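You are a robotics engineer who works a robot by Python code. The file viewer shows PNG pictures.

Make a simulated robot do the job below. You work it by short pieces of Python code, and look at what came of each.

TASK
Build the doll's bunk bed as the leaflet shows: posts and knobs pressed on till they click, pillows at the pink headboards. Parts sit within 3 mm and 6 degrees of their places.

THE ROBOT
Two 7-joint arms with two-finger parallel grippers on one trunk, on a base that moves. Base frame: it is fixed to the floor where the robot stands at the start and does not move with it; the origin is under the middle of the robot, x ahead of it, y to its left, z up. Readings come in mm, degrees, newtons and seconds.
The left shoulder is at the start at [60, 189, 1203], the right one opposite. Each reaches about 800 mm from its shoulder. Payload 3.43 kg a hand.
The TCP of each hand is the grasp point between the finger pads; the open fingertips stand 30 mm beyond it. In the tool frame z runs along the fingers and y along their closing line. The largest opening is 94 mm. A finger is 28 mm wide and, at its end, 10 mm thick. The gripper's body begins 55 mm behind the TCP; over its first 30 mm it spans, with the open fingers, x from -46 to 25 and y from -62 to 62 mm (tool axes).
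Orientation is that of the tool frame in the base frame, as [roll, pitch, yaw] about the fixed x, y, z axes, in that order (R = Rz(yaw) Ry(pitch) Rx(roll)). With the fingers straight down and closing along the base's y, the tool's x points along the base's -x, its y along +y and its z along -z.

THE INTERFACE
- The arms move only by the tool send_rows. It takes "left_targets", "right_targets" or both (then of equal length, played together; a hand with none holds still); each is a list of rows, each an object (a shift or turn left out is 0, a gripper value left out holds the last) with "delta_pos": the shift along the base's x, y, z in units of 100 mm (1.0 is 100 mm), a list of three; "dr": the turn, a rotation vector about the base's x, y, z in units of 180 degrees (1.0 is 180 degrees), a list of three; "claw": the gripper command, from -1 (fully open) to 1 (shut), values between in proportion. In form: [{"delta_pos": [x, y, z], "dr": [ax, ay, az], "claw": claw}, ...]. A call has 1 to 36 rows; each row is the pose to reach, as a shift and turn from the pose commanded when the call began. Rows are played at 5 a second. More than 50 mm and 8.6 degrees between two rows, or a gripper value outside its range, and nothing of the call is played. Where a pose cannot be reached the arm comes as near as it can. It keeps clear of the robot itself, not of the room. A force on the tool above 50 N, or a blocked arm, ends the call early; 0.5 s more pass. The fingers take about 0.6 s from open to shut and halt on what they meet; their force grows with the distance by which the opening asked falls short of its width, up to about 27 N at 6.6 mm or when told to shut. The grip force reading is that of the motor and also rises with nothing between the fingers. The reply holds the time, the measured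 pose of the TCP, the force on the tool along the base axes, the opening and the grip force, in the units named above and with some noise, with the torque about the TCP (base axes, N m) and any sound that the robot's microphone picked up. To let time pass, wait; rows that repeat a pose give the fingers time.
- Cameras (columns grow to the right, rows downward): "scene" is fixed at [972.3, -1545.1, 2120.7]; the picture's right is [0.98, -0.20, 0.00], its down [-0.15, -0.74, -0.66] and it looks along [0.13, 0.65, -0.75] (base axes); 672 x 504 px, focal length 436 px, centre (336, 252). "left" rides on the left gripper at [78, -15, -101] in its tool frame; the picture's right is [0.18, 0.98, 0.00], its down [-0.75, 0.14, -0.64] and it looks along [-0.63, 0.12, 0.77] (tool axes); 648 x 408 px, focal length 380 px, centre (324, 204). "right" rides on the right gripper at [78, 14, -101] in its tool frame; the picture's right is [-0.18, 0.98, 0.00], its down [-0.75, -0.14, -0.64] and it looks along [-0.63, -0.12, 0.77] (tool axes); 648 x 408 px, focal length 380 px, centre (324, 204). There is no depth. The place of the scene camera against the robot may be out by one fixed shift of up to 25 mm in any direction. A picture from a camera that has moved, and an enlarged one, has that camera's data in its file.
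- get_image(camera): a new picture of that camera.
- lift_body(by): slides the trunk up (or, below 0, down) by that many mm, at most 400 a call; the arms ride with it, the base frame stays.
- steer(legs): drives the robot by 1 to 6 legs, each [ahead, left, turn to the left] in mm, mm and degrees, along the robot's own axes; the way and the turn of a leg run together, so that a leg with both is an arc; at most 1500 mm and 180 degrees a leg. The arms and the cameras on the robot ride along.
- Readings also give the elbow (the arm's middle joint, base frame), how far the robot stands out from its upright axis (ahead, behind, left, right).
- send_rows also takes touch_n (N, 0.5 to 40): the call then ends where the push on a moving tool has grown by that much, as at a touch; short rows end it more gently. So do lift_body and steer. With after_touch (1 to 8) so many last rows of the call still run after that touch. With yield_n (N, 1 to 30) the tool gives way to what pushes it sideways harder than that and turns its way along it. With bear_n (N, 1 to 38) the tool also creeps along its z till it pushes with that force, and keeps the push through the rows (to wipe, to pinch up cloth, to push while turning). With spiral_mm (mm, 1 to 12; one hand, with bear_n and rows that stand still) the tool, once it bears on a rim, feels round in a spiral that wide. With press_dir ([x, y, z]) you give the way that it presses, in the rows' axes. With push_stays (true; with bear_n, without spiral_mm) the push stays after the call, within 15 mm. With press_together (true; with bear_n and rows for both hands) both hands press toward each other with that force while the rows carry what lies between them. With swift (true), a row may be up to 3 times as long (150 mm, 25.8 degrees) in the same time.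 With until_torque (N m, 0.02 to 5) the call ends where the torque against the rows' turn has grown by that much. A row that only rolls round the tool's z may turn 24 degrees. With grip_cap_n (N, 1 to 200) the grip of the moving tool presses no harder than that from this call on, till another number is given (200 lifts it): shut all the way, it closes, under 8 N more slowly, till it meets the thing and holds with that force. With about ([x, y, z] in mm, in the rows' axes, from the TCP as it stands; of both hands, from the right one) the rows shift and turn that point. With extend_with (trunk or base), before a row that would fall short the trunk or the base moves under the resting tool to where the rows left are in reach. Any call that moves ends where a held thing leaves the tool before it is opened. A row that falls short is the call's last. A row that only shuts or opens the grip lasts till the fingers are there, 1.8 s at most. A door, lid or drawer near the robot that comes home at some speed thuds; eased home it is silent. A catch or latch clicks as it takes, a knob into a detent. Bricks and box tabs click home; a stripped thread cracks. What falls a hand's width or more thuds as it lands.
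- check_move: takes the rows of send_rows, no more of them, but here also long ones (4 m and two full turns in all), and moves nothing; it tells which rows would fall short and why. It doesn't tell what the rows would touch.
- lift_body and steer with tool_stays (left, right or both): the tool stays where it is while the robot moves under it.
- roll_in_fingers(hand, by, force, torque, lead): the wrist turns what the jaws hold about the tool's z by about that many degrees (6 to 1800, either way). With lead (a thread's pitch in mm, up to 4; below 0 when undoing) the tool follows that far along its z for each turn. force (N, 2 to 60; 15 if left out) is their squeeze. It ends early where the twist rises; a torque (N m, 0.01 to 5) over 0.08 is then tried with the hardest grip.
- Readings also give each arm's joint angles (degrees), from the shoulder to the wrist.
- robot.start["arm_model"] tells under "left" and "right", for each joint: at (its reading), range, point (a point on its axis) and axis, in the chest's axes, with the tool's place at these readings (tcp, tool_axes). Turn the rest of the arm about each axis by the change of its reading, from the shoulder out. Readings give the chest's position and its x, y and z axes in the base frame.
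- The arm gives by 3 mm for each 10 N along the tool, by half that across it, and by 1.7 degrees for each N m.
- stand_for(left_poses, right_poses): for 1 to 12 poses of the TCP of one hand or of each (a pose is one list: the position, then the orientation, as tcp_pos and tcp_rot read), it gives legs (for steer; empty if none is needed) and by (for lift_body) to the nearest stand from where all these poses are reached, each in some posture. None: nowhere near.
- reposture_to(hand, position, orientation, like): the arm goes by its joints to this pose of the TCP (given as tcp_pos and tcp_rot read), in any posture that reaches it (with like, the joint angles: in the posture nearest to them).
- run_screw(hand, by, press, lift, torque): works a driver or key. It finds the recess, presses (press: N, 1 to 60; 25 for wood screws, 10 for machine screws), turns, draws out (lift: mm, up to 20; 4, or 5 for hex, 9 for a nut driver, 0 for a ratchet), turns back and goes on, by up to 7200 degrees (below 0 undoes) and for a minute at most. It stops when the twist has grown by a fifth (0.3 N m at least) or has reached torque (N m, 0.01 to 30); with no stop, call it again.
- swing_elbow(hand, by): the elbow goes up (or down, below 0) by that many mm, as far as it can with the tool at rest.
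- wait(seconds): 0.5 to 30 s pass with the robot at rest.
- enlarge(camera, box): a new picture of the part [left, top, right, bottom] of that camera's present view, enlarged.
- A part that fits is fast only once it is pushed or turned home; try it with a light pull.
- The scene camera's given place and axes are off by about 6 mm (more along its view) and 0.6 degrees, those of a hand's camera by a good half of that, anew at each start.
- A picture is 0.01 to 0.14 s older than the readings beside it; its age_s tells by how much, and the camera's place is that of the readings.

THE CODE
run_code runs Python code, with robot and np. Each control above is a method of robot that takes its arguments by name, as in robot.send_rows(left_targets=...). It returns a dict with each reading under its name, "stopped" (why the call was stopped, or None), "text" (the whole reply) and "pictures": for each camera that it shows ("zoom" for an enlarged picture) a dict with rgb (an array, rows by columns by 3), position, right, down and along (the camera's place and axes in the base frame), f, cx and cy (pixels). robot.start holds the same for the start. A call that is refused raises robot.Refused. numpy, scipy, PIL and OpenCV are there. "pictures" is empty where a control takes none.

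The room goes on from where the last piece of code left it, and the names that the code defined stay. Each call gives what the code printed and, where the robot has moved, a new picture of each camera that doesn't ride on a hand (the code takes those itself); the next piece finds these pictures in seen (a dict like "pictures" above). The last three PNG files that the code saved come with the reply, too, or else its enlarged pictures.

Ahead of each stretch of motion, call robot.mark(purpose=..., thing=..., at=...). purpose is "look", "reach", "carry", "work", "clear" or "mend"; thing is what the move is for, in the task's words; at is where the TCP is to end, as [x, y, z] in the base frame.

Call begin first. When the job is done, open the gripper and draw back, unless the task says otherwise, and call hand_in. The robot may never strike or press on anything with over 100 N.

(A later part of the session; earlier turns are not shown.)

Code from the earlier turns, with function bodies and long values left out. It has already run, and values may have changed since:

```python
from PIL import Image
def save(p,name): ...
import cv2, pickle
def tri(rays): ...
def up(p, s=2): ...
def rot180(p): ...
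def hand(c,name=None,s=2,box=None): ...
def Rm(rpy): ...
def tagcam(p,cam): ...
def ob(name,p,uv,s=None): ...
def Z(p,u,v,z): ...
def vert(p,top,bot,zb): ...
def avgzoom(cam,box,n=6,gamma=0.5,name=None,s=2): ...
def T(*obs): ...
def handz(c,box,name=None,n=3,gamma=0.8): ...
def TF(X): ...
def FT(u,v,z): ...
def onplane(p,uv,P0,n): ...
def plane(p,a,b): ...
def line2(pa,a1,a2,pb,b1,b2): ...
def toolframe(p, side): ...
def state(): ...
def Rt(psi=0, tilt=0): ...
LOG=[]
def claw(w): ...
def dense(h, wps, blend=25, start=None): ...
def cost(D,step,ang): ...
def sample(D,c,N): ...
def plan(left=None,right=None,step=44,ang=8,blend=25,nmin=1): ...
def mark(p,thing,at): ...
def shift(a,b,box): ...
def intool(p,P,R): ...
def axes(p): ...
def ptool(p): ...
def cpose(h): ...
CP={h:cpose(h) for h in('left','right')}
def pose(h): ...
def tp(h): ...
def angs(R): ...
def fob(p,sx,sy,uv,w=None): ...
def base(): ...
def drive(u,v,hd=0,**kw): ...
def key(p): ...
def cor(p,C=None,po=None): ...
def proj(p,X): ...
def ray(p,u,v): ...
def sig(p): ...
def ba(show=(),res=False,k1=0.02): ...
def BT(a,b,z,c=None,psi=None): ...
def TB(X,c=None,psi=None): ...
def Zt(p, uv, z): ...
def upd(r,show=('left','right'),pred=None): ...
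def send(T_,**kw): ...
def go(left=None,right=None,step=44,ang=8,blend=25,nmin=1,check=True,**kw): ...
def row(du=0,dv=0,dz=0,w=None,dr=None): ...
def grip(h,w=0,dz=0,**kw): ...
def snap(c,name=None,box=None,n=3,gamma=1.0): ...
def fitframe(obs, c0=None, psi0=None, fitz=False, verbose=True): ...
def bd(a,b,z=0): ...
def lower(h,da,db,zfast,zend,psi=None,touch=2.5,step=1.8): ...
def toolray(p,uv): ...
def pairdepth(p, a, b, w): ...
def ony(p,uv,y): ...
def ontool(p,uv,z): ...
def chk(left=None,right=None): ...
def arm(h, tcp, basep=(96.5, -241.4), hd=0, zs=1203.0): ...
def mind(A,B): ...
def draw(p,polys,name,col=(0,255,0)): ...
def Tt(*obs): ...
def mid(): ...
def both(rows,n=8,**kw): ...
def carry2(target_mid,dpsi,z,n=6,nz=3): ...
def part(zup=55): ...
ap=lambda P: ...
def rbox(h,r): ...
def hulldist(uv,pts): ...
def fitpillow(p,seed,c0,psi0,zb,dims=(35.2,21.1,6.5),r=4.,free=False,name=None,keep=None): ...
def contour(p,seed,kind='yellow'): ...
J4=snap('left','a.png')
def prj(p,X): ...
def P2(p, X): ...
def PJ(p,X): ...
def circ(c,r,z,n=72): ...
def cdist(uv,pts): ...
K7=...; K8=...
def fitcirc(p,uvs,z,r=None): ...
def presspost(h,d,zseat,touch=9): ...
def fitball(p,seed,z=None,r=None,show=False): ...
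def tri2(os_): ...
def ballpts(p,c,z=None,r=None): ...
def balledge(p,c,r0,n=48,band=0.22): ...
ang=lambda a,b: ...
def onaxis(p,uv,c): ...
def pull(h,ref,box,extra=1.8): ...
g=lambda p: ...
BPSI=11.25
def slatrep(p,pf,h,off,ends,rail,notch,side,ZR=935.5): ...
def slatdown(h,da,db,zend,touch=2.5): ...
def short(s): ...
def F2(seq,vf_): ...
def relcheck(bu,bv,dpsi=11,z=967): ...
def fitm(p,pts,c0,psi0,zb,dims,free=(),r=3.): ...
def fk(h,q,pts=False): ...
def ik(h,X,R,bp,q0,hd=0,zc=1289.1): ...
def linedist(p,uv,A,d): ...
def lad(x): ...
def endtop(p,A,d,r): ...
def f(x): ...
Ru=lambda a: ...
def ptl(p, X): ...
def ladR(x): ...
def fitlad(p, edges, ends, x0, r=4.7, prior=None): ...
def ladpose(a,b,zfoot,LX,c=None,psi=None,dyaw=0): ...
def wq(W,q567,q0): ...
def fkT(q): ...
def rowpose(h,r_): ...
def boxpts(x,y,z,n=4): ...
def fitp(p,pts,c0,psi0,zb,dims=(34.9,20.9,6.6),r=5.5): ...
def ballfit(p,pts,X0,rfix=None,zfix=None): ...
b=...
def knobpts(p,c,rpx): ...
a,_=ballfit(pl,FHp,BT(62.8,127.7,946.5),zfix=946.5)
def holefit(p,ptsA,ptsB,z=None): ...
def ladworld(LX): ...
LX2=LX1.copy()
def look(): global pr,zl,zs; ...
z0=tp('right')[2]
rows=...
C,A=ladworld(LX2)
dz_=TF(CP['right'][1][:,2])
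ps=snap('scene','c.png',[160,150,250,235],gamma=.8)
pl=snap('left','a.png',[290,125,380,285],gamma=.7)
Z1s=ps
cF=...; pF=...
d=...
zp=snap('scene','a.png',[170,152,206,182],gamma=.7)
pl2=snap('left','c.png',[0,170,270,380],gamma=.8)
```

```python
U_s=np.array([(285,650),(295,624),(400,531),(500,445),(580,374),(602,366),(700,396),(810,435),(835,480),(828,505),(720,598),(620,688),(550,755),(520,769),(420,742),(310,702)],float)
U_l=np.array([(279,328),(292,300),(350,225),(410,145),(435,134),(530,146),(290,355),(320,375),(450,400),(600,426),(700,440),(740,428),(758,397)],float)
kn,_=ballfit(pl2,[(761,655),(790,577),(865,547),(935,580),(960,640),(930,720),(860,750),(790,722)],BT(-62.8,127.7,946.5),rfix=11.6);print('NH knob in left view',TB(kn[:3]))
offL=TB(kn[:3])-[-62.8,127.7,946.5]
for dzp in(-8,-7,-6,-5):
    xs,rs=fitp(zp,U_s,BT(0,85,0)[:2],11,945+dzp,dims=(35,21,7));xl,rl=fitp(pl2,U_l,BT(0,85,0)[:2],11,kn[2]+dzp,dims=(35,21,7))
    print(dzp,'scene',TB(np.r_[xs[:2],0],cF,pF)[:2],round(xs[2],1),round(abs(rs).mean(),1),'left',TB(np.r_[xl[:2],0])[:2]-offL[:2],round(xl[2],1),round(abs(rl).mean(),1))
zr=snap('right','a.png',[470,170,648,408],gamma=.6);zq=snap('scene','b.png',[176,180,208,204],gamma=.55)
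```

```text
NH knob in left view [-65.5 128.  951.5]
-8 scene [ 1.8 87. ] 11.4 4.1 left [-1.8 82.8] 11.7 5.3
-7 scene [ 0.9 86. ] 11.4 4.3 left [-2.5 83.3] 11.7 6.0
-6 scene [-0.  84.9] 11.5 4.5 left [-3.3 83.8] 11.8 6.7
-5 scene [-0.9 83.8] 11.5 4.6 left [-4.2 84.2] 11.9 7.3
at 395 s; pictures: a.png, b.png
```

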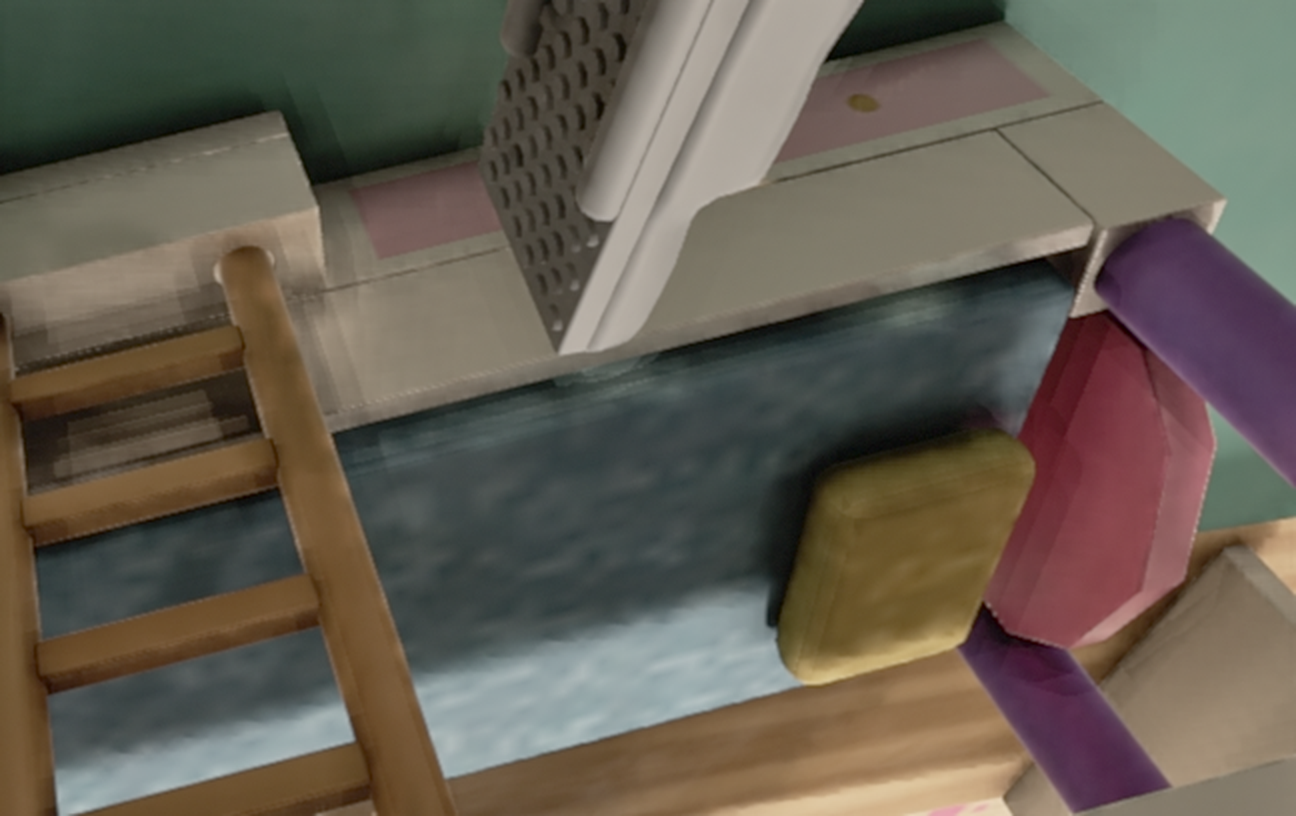

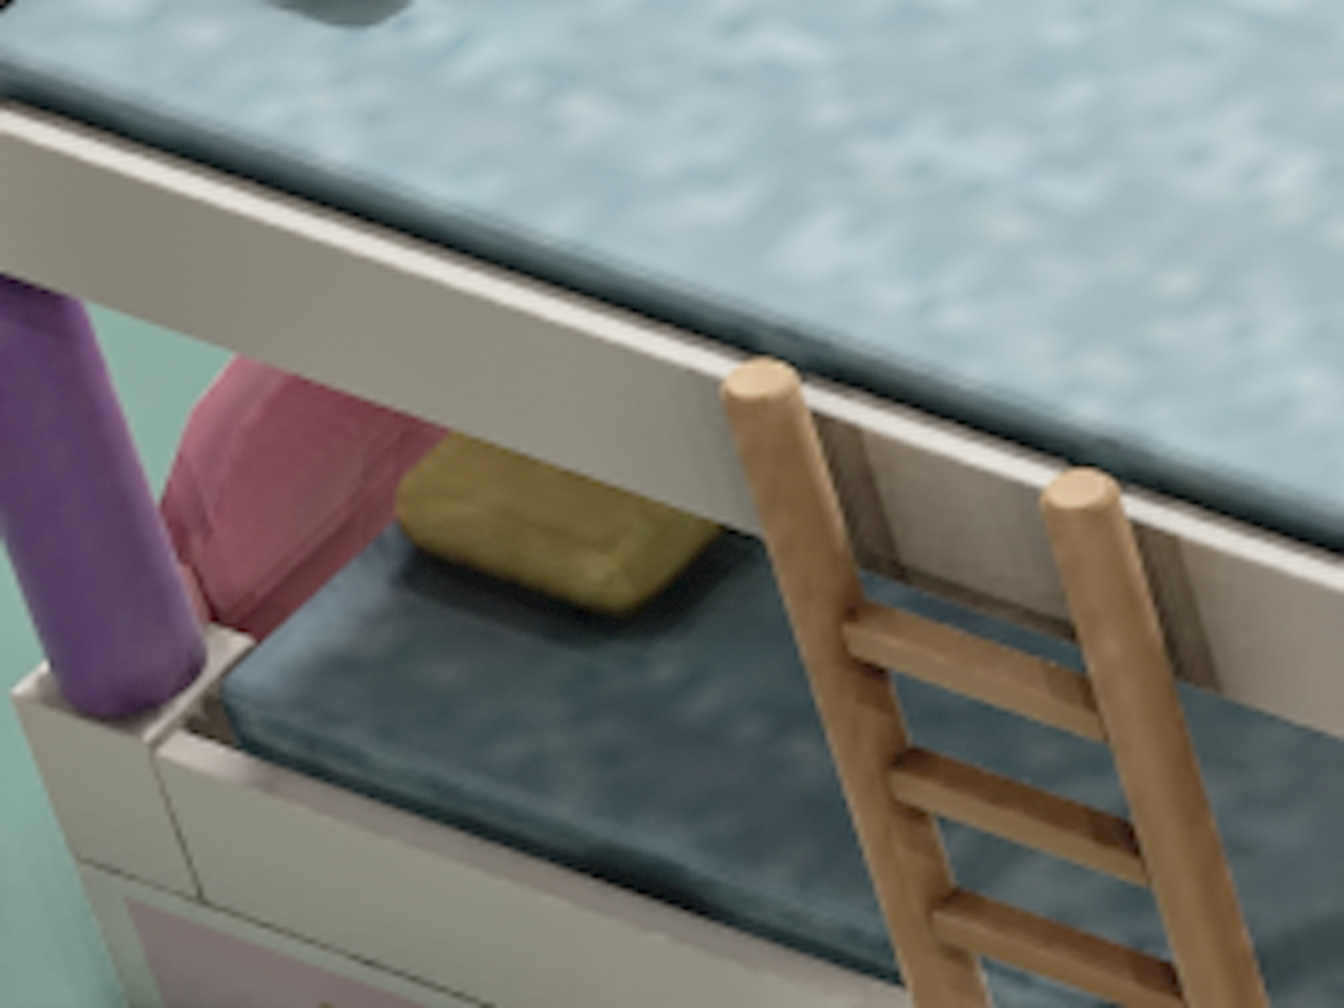

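```python
kn,_=ballfit(pl2,[(761,655),(790,577),(865,547),(935,580),(960,640),(930,720),(860,750),(790,722)],BT(-62.8,127.7,946.5),zfix=947);offL=TB(kn[:3])-[-62.8,127.7,946.5];print(TB(kn[:3]),kn[3])
for dzp in(-7,-6,-5):
    xl,rl=fitp(pl2,U_l,BT(0,85,0)[:2],11,kn[2]+dzp,dims=(35,21,7));print(dzp,'upper, left view',TB(np.r_[xl[:2],0])[:2]-offL[:2],round(xl[2],1),round(abs(rl).mean(),1))
L_s=np.array([(444,438),(410,472),(396,500),(405,532),(450,555),(540,588),(610,613),(640,605),(720,532)],float)
L_r=np.array([(822,475),(840,462),(920,444),(985,429),(1015,437),(1034,465),(1028,492),(990,582),(965,642),(890,665),(815,685),(788,668),(778,635),(798,555)],float)
for zb_ in(820.5,822):
    print('block in scene',zb_,[TB(Zt(zq,uv,zb_),cF,pF)[:2] for uv in[(12,692),(152,742),(254,640)]])
for zb_ in(821.5,823):
    print('block in right',zb_,[TB(Zt(zr,uv,zb_))[:2] for uv in[(1226,199),(1097,224),(1071,317)]])
for dz in(2,3.5,5):
    xs,rs=fitp(zq,L_s,BT(0,85,0)[:2],11,821+dz,dims=(35,21,7));xr,rr_=fitp(zr,L_r,BT(0,85,0)[:2],11,822.5+dz,dims=(35,21,7))
    print(dz,'lower: scene',TB(np.r_[xs[:2],0],cF,pF)[:2],round(xs[2],1),round(abs(rs).mean(),1),'right',TB(np.r_[xr[:2],0])[:2],round(xr[2],1),round(abs(rr_).mean(),1))
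```

```text
[-63.9 126.5 947. ] 11.891333506565285
-7 upper, left view [-0.5 82.8] 11.4 2.9
-6 upper, left view [-1.3 83.2] 11.5 3.6
-5 upper, left view [-2.1 83.7] 11.5 4.3
block in scene 820.5 [array([-74.2, 139.4]), array([-74.2, 115.1]), array([-51.1, 116.1])]
block in scene 822 [array([-75.4, 137.9]), array([-75.3, 113.7]), array([-52.3, 114.6])]
block in right 821.5 [array([-77.2, 135.9]), array([-79. , 110.7]), array([-53.6, 113.4])]
block in right 823 [array([-79.2, 133.8]), array([-81. , 108.9]), array([-55.9, 111.6])]
2 lower: scene [ 4.8 86.8] 13.1 3.0 right [ 1.9 83.4] 12.9 2.0
3.5 lower: scene [ 3.6 85.3] 13.0 3.1 right [-0.9 81.8] 13.7 2.9
5 lower: scene [ 2.4 83.9] 13.1 3.2 right [-3.7 80.2] 14.5 3.7
at 395 s; pictures: none, as the robot has not moved
```

```python
def crop(p,X,half=(330,240),out=(660,480),mm=70):
    q=cor(p,None,{});c=proj(q,FT(*X));s=np.linalg.norm(proj(q,FT(*X)+np.array(q['right'])*mm)-c)/330
    M=np.array([[s,0,c[0]-330*s],[0,s,c[1]-240*s]]);im=cv2.warpAffine(p['rgb'],M,out,flags=cv2.INTER_CUBIC|cv2.WARP_INVERSE_MAP);return im,s
ims=[]
for n in ['KS','KS2','KS3','KS4','KS5','KS6','KS7','KS8']:
    p=globals()[n];im,s=crop(p,BT(-15,92,828));print(n,p.get('cam'),round(s,2));ims.append(im)
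ims.append(crop(zq,BT(-15,92,828))[0])
Image.fromarray(np.vstack([np.hstack(ims[i:i+3]) for i in(0,3,6)])).save('a.png')
```

```text
KS scene 0.76
KS2 scene 0.71
KS3 scene 1.52
KS4 scene 1.52
KS5 scene 0.7
KS6 scene 0.7
KS7 scene 0.9
KS8 scene 0.9
at 395 s; pictures: a.png
```

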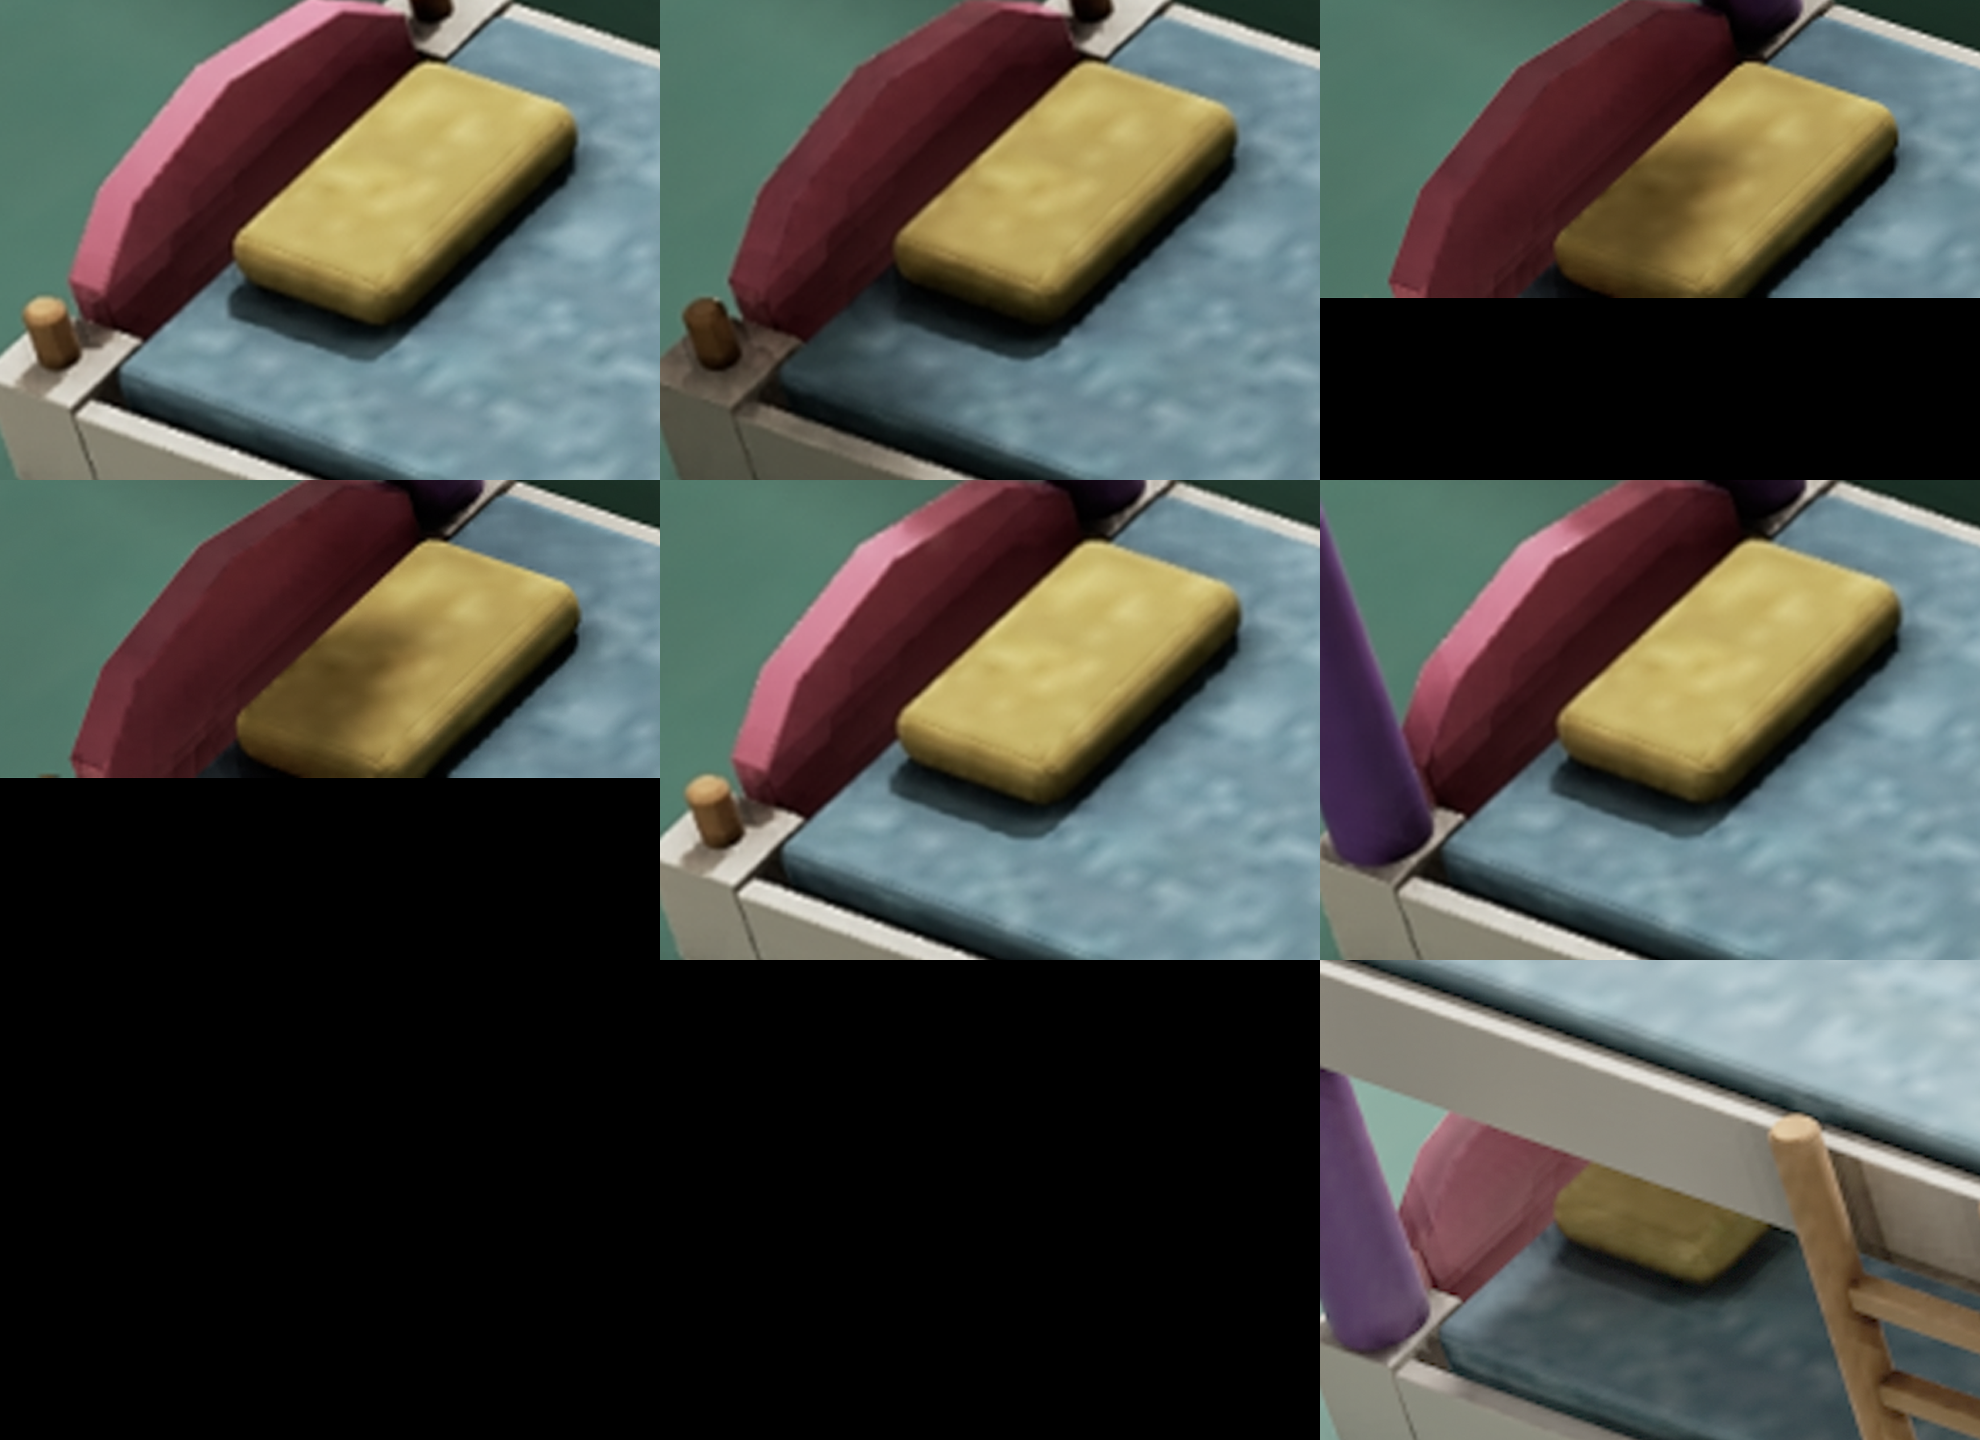

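```python
cand=[]
for n,p in list(globals().items()):
    if isinstance(p,dict) and 'rgb' in p and p.get('cam') in('left','right'):
        try:
            q=cor(p,None,{});X=BT(1,85,838);d=FT(*X)-np.array(q['position'])
            if d@np.array(q['along'])<50: continue
            k=0
            for a_,b_ in[(0,85),(-25,85),(25,85),(0,72),(0,98)]:
                uv=proj(q,FT(*BT(a_,b_,838)));h_,w_=p['rgb'].shape[:2]
                if 0<uv[0]<w_ and 0<uv[1]<h_:
                    c=p['rgb'][int(uv[1]),int(uv[0])].astype(float)
                    k+=c[2]<.62*c[1] and .72*c[0]<c[1]<1.02*c[0] and c[0]>35
            if k>=3: cand.append(n);print(n,p['cam'],k,'camera at',np.round(TB(TF(q['position']))))
        except Exception as e: pass
```

```text
zr right 4 camera at [-260.  -54.  961.]
J3 left 5 camera at [-82.  66. 968.]
J4 left 5 camera at [ -81.   67. 1020.]
K7 left 5 camera at [  18.  195. 1045.]
K8 right 4 camera at [  -4. -187. 1041.]
pr right 4 camera at [-260.  -54.  961.]
K51 left 3 camera at [-138.  109. 1087.]
K52 left 3 camera at [-144.  112. 1071.]
K53 left 4 camera at [-144.  112. 1073.]
K65 right 5 camera at [-114.  -64. 1074.]
K67 right 4 camera at [-117.  -62. 1069.]
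K69 right 4 camera at [-118.  -63. 1067.]
K71 right 4 camera at [-117.  -62. 1049.]
K81 left 4 camera at [-118.  -19. 1071.]
K82 left 4 camera at [-117.  -20. 1059.]
K83 left 4 camera at [-117.  -17. 1056.]
K84 left 4 camera at [-117.  -18. 1051.]
at 395 s; pictures: none, as the robot has not moved
```

```python
save(K7,'a.png');save(K8,'b.png');save(J4,'c.png')
```

```text
at 395 s; pictures: a.png, b.png, c.png
```

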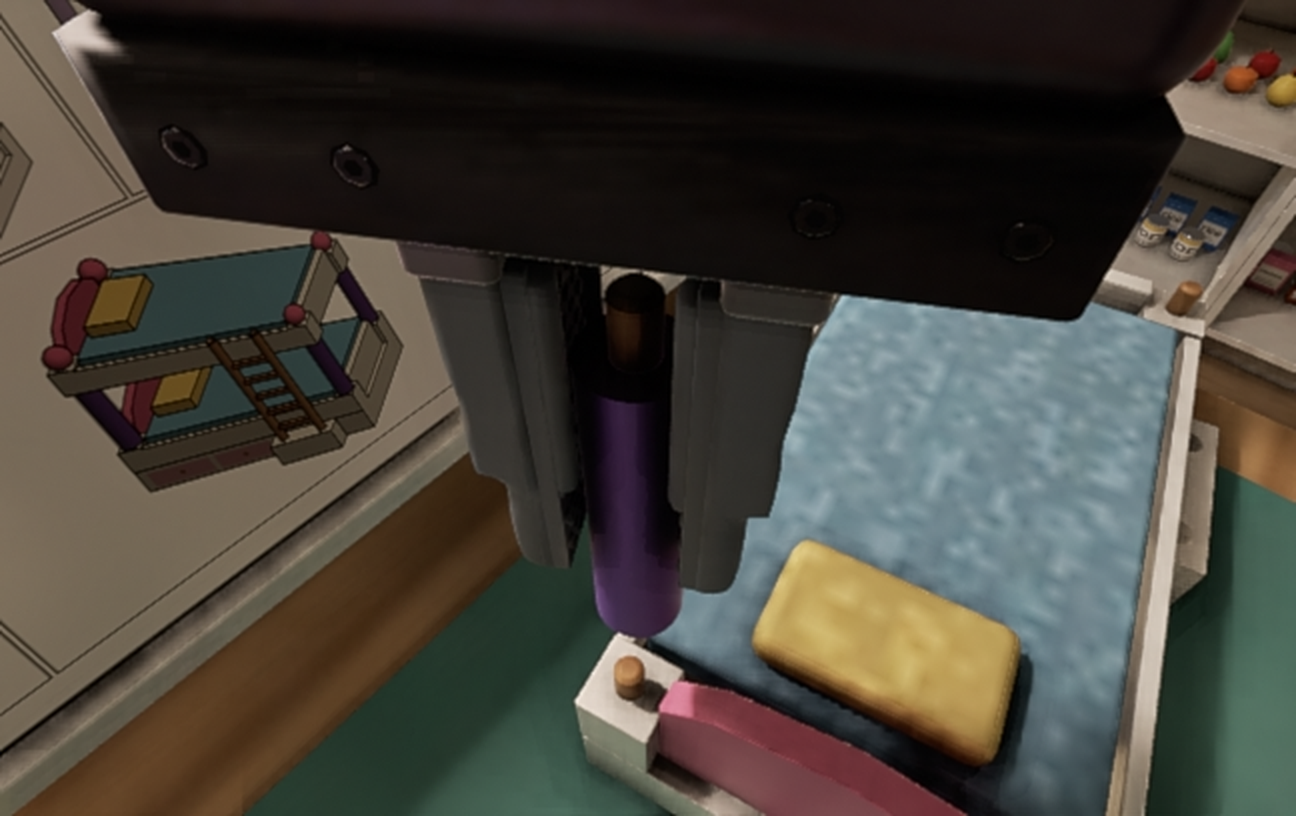

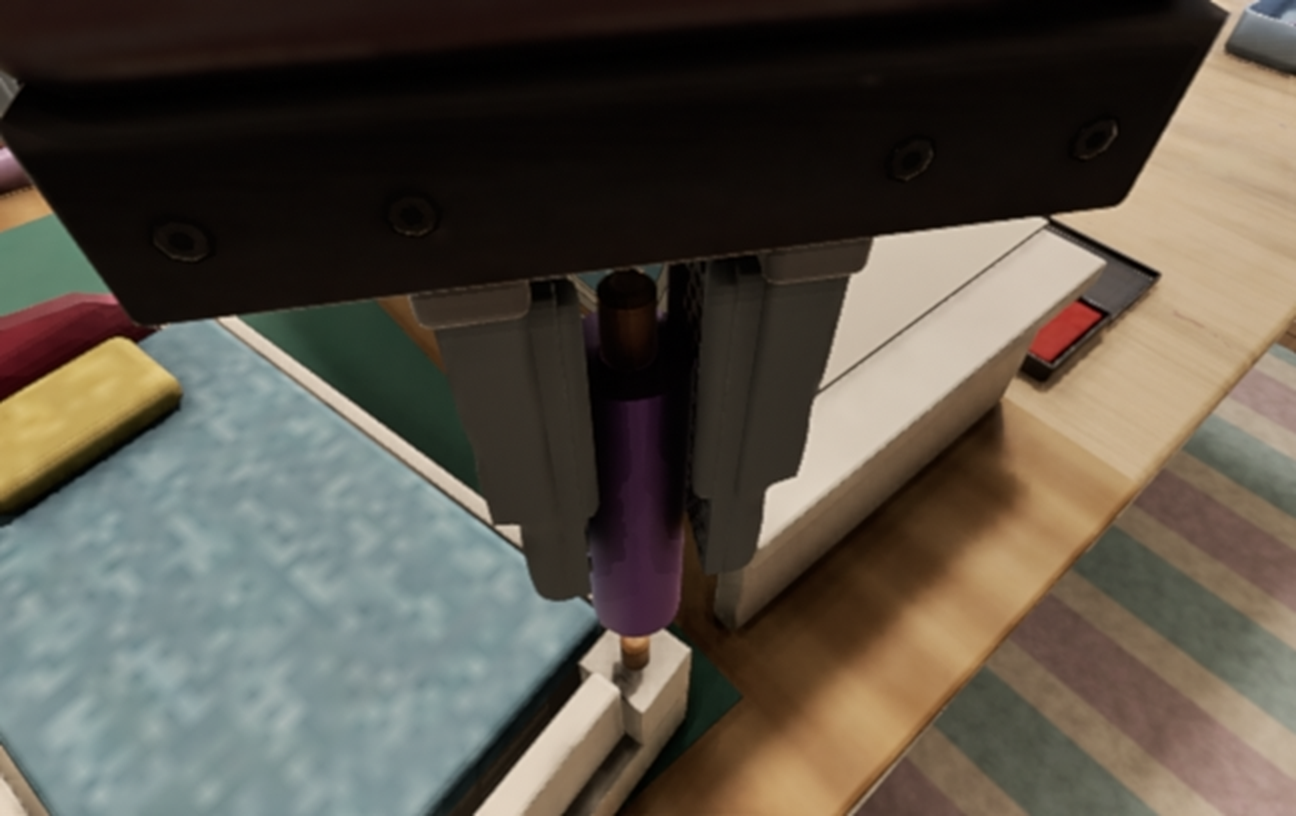

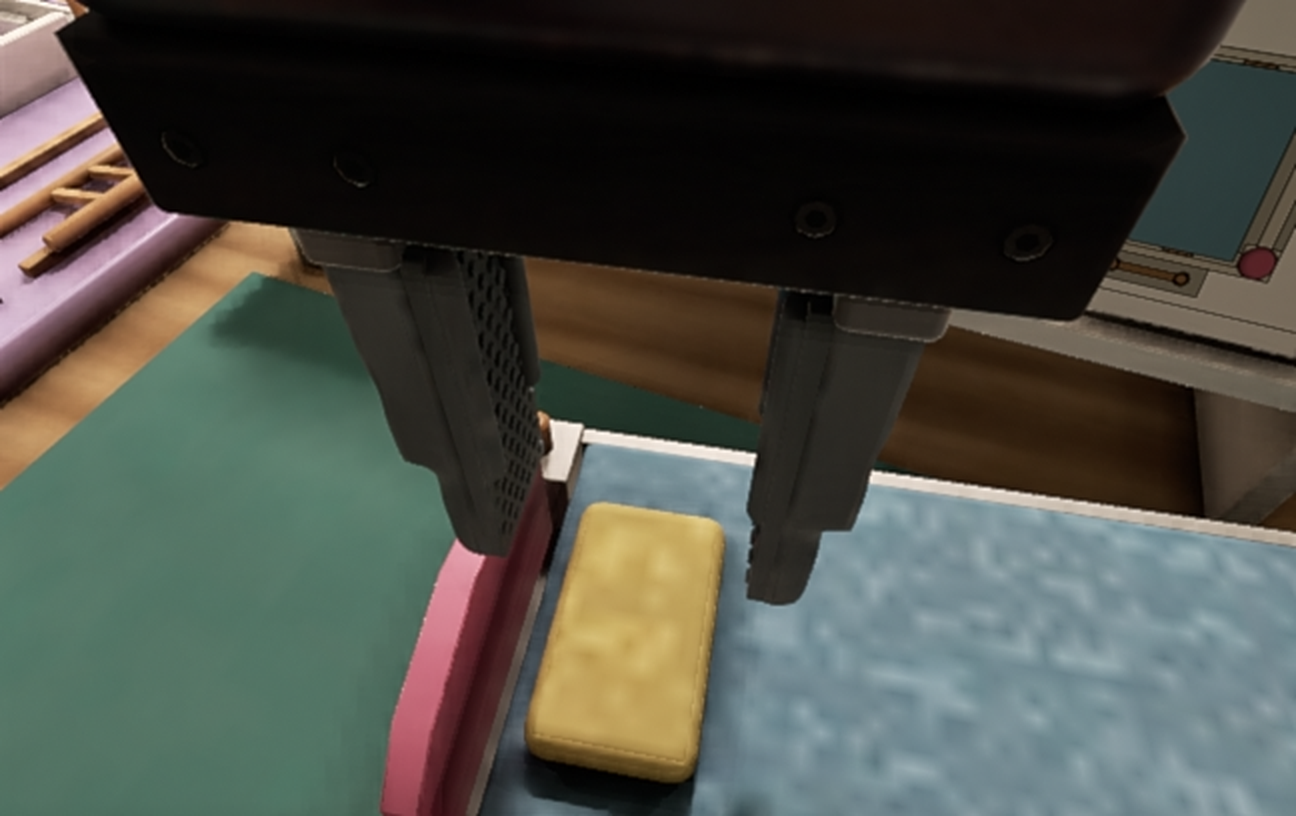

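```python
Kp=np.array([(753,640),(760,620),(793,548),(808,541),(900,576),(1005,622),(1020,645),(1019,665),(998,750),(980,764),(950,754),(860,713),(765,660)],float)
for z in(820.5,822.5):
    blk=np.array([TB(Zt(K7,uv,z))[:2] for uv in[(577,703),(618,634),(683,671),(647,742)]])
    rail=np.array([TB(Zt(K7,uv,z))[:2] for uv in[(1169,610),(1145,812)]])
    x,res=fitp(K7,Kp,BT(0,85,0)[:2],11,z+4.5,dims=(34.8,20.8,6.8));c=TB(np.r_[x[:2],0])
    far=blk[:2,0].mean();near=rail[:,0].mean()
    print(z,np.round(blk,1).tolist(),np.round(rail,1).tolist(),'width',round(far-near,1),'pillow rel',round(c[0]-(far+near)/2,2),round(c[1]-blk[:,1].mean()+127.6,2),round(x[2],1),np.round(res,1))
im=K7['rgb'][560:816,1060:1260];Image.fromarray(cv2.resize(im,None,fx=4,fy=4,interpolation=cv2.INTER_CUBIC)).save('a.png')
```

```text
820.5 [[73.5, 138.2], [73.8, 114.3], [50.9, 114.8], [50.4, 137.8]] [[-74.2, 22.7], [-74.4, 88.6]] width 147.9 pillow rel 2.0 84.15 12.4 [-0.6 -0.   0.4 -1.6  1.4  1.1 -1.5  1.5 -0.4 -0.7  0.1  3.3 -2. ]
822.5 [[73.0, 138.8], [73.3, 115.1], [50.6, 115.6], [50.1, 138.3]] [[-73.4, 24.2], [-73.6, 89.5]] width 146.6 pillow rel 2.06 84.51 12.6 [-1.9 -1.3 -1.1 -2.6  0.6 -0.1 -2.4  0.6 -1.7 -1.4  0.   2.9 -2.8]
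at 395 s; pictures: a.png
```

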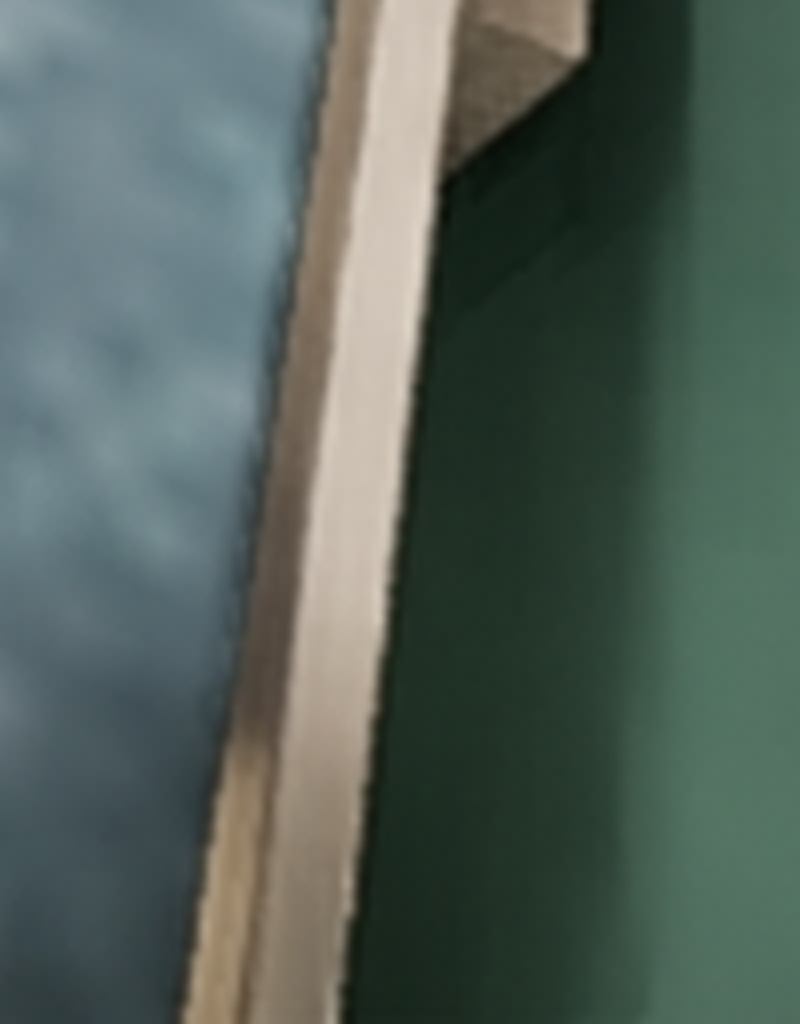

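```python
zB=820.5
near=np.array([TB(Zt(K7,uv,zB+3.3))[:2] for uv in[(1132.5,630),(1107.5,797.5),(1175,345)]]);nr=np.array([TB(Zt(K7,uv,zB))[:2] for uv in[(1166,630),(1147,797.5),(1199,345)]])
print('near edge',near.tolist(),'rail outer',nr.tolist(),'gap',np.round(near[:,0]-nr[:,0],1))
far=np.array([TB(Zt(K8,uv,zB+3.3))[:2] for uv in[(216,321),(370,437),(520,552)]]);fr_=np.array([TB(Zt(K8,uv,zB))[:2] for uv in[(240,317),(370,415),(488,505)]])
print('far edge',np.round(far,1).tolist(),'rail outer',np.round(fr_,1).tolist(),'gap',np.round(fr_[:,0]-far[:,0],1))
print('foot edge',[TB(Zt(K7,uv,zB+3.3))[:2] for uv in[(1100,303),(1170,328)]],'foot block',[TB(Zt(K7,uv,zB))[:2] for uv in[(1143,314),(1203,331)]])
print('head edge J4',[TB(Zt(J4,uv,zB+3))[:2] for uv in[(586,452),(553,560),(485,805)]],'block',[TB(Zt(J4,uv,zB))[:2] for uv in[(583,424),(566,483)]])
Image.fromarray(np.hstack([cv2.resize(K8['rgb'][300:600,180:620],None,fx=2.5,fy=2.5,interpolation=cv2.INTER_CUBIC),cv2.resize(K7['rgb'][260:410,1080:1230],None,fx=5,fy=5,interpolation=cv2.INTER_CUBIC)])).save('a.png')
```

```text
near edge [[-63.77202628478155, 37.799038525233705], [-63.91046669162294, 91.25854588672122], [-63.39769390252826, -102.3842486668452]] rail outer [[-74.08157482697297, 30.377791098292057], [-74.45681694670222, 84.50718331898028], [-73.34399852769761, -111.70556641751108]] gap [10.3 10.5  9.9]
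far edge [[65.6, 97.0], [66.0, -2.6], [65.9, -78.6]] rail outer [[74.3, 95.5], [73.8, 8.7], [73.2, -55.5]] gap [8.7 7.8 7.3]
foot edge [array([ -32.7, -114.4]), array([ -60.6, -112.3])] foot block [array([ -50.7, -120.7]), array([ -74.2, -121.7])]
head edge J4 [array([ 60.8, 112.3]), array([ 20.9, 112.6]), array([-44.7, 111.4])] block [array([ 74.3, 116.8]), array([ 49.8, 116.4])]
at 395 s; pictures: a.png
```

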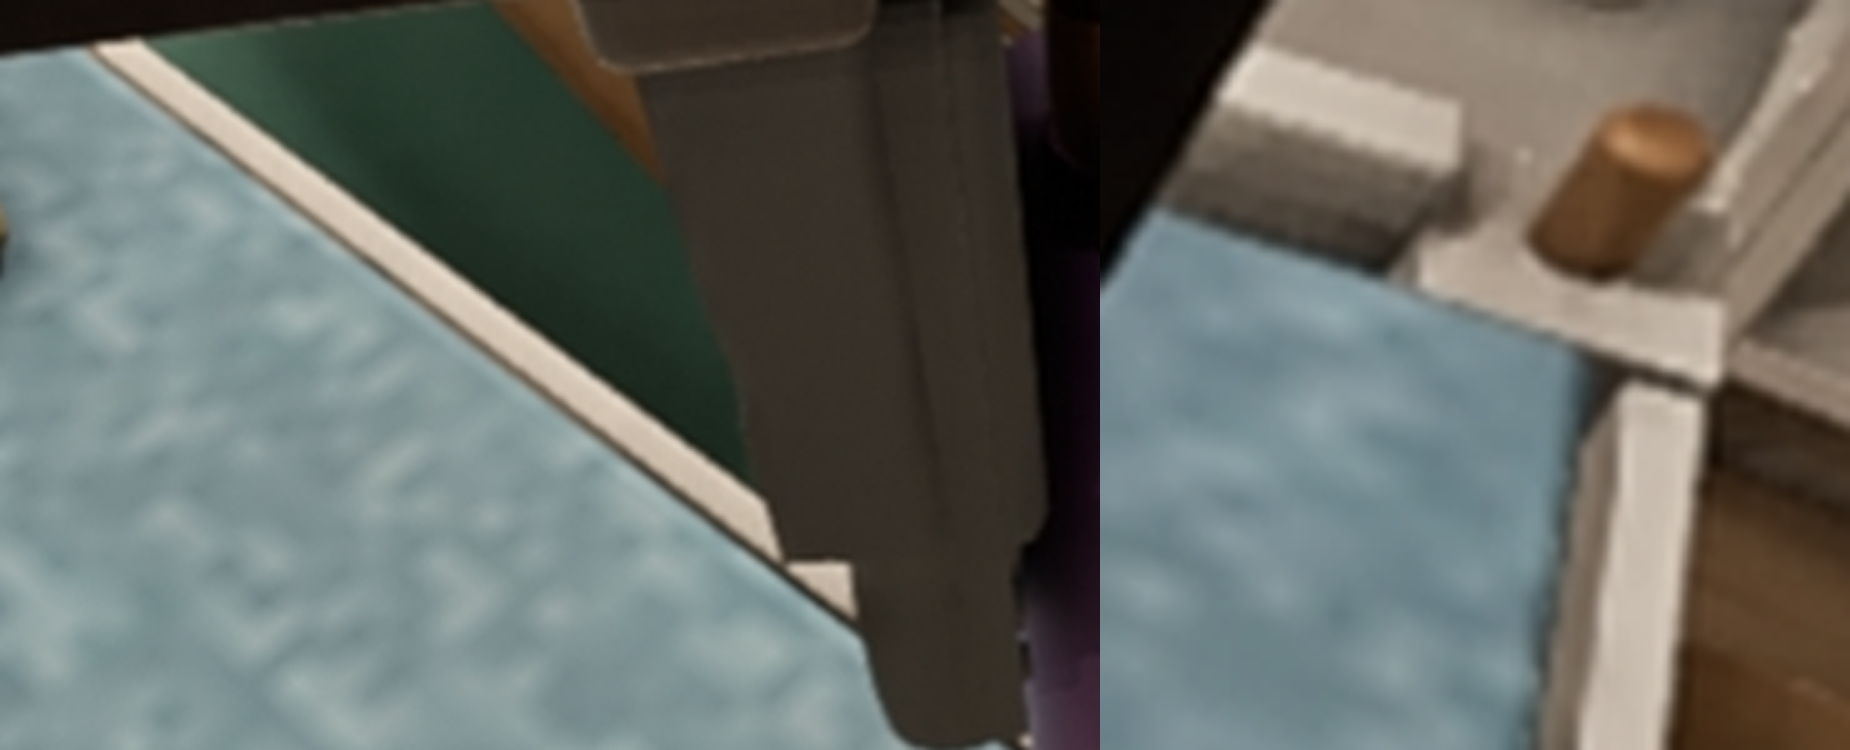

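```python
mark('clear','bunk bed',(300,-563,915))
r=go(left=[((315,-290,1075),Rt(-65),94)],right=[((300,-563,915),CP['right'][1],94)],step=30)
ps=snap('scene','a.png',[150,145,265,235],gamma=.8)
now=snap('scene');first=robot.start['pictures']['scene']['rgb']
a=cv2.resize(first,(1008,756));b=cv2.resize(now['rgb'],(1008,756));Image.fromarray(np.hstack([a,b])).save('b.png')
print(fitframe([(Z1s,(-62.8,127.7,945),(221,294))],verbose=False))
```

```text
Traceback (most recent call last):
  File "code260", line 2, in <module>
    r=go(left=[((315,-290,1075),Rt(-65),94)],right=[((300,-563,915),CP['right'][1],94)],step=30)
  File "code37", line 36, in go
    if 'every row is in reach' not in c['text']: raise Exception(c['text'])
                                                 ^^^^^^^^^^^^^^^^^^^^^^^^^^
Exception: left hand would fall short: row 6 (row 6: the arm would meet the robot's body; short by 12.0 mm and 1.0 degrees; the last pose is in reach with the trunk moved by -50.0 mm; with extend_with the robot looks for a place from which the rows are in reach)
at 395 s; pictures: scene
```

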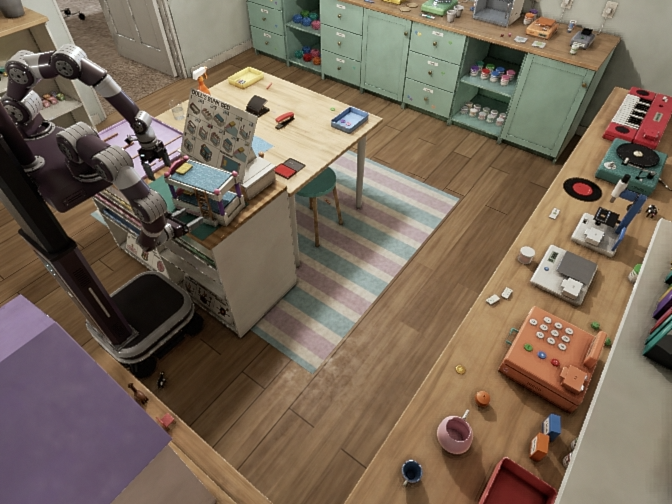

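```python
mark('clear','bunk bed',(300,-563,915))
r=go(left=[((400,-225,1075),Rt(-65),94)],right=[((300,-563,915),CP['right'][1],94)],step=34)
ps=snap('scene','a.png',[150,145,265,235],gamma=.8)
now=snap('scene');first=robot.start['pictures']['scene']['rgb']
a=cv2.resize(first,(1008,756));b=cv2.resize(now['rgb'],(1008,756));Image.fromarray(np.hstack([a,b])).save('b.png')
```

```text
t=398.0 stopped= 
left: T[ 400.2 -224.  1075.8] (meas[0.1 0.3 0.2]) ang[-0.07, 0.1, -65.08] w94.2 g0.2 F[ 0.7  0.7 -0.3] M[-0.02, 0.01, 0.0]
right: T[ 299.7 -563.6  915.5] (meas[-0.2 -0.4  0.4]) ang[-0.2, 77.63, -174.79] w92.1 g0.1 F[-0.3 -0.7 -0.1] M[-0.01, -0.02, 0.01]
at 398 s; pictures: scene, a.png
```

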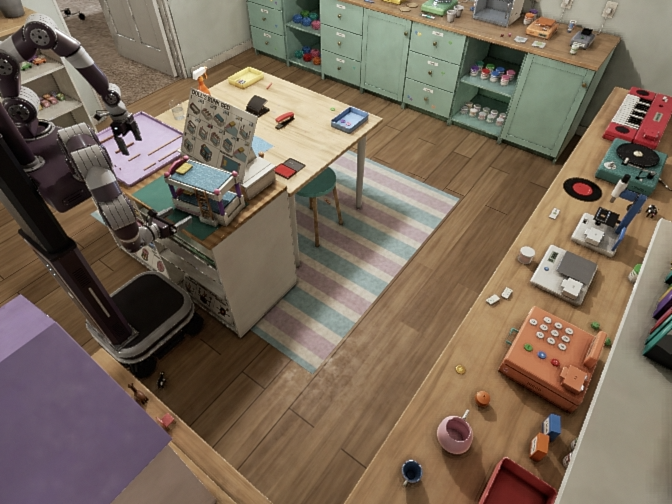

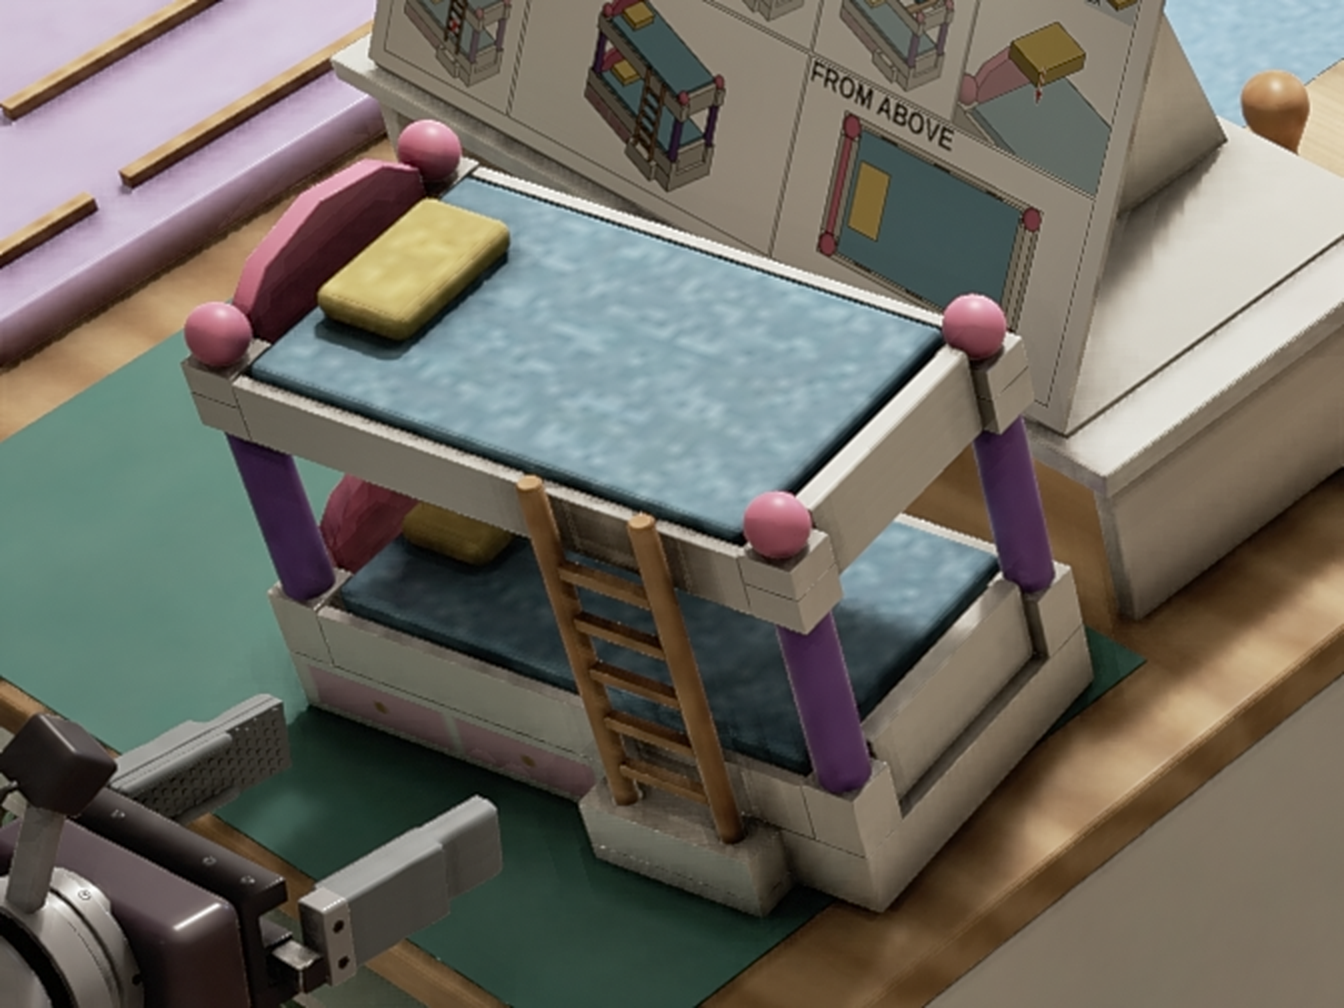

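```python
nowi=np.mean([robot.get_image(camera='scene')['pictures']['scene']['rgb'].astype(float) for _ in range(4)],0)
first=robot.start['pictures']['scene']['rgb'].astype(float)
df=cv2.GaussianBlur(abs(nowi*first.mean()/nowi.mean()-first).max(2),(0,0),1)
Image.fromarray(cv2.resize(first.astype(np.uint8),(1344,1008))).save('start.png')
Image.fromarray(cv2.resize(np.clip(df*4,0,255).astype(np.uint8),(1344,1008))).save('diff.png')
print([t for t in (l[l.find('heard'):][:90] for l in LOG if l and 'heard' in l)])
```

```text
['heard: snap\nstopped in row 10 (left hand): the force on the tool changed by as much as was', 'heard: snap\nstopped in row 12 (right hand): the force on the tool changed by as much as wa', 'heard: snap\nstopped in row 13 (left hand): the force on the tool changed by as much as was', 'heard: snap\nstopped in row 13 (right hand): the force on the tool changed by as much as wa', 'heard: snap', 'heard: snap\nstopped in row 12 (left hand): the force on the tool changed by as much as was', 'heard: snap\nstopped in row 12 (left hand): the force on the tool changed by as much as was', 'heard: snap\nstopped in row 14 (right hand): the force on the tool changed by as much as wa']
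at 398 s; pictures: start.png, diff.png
```

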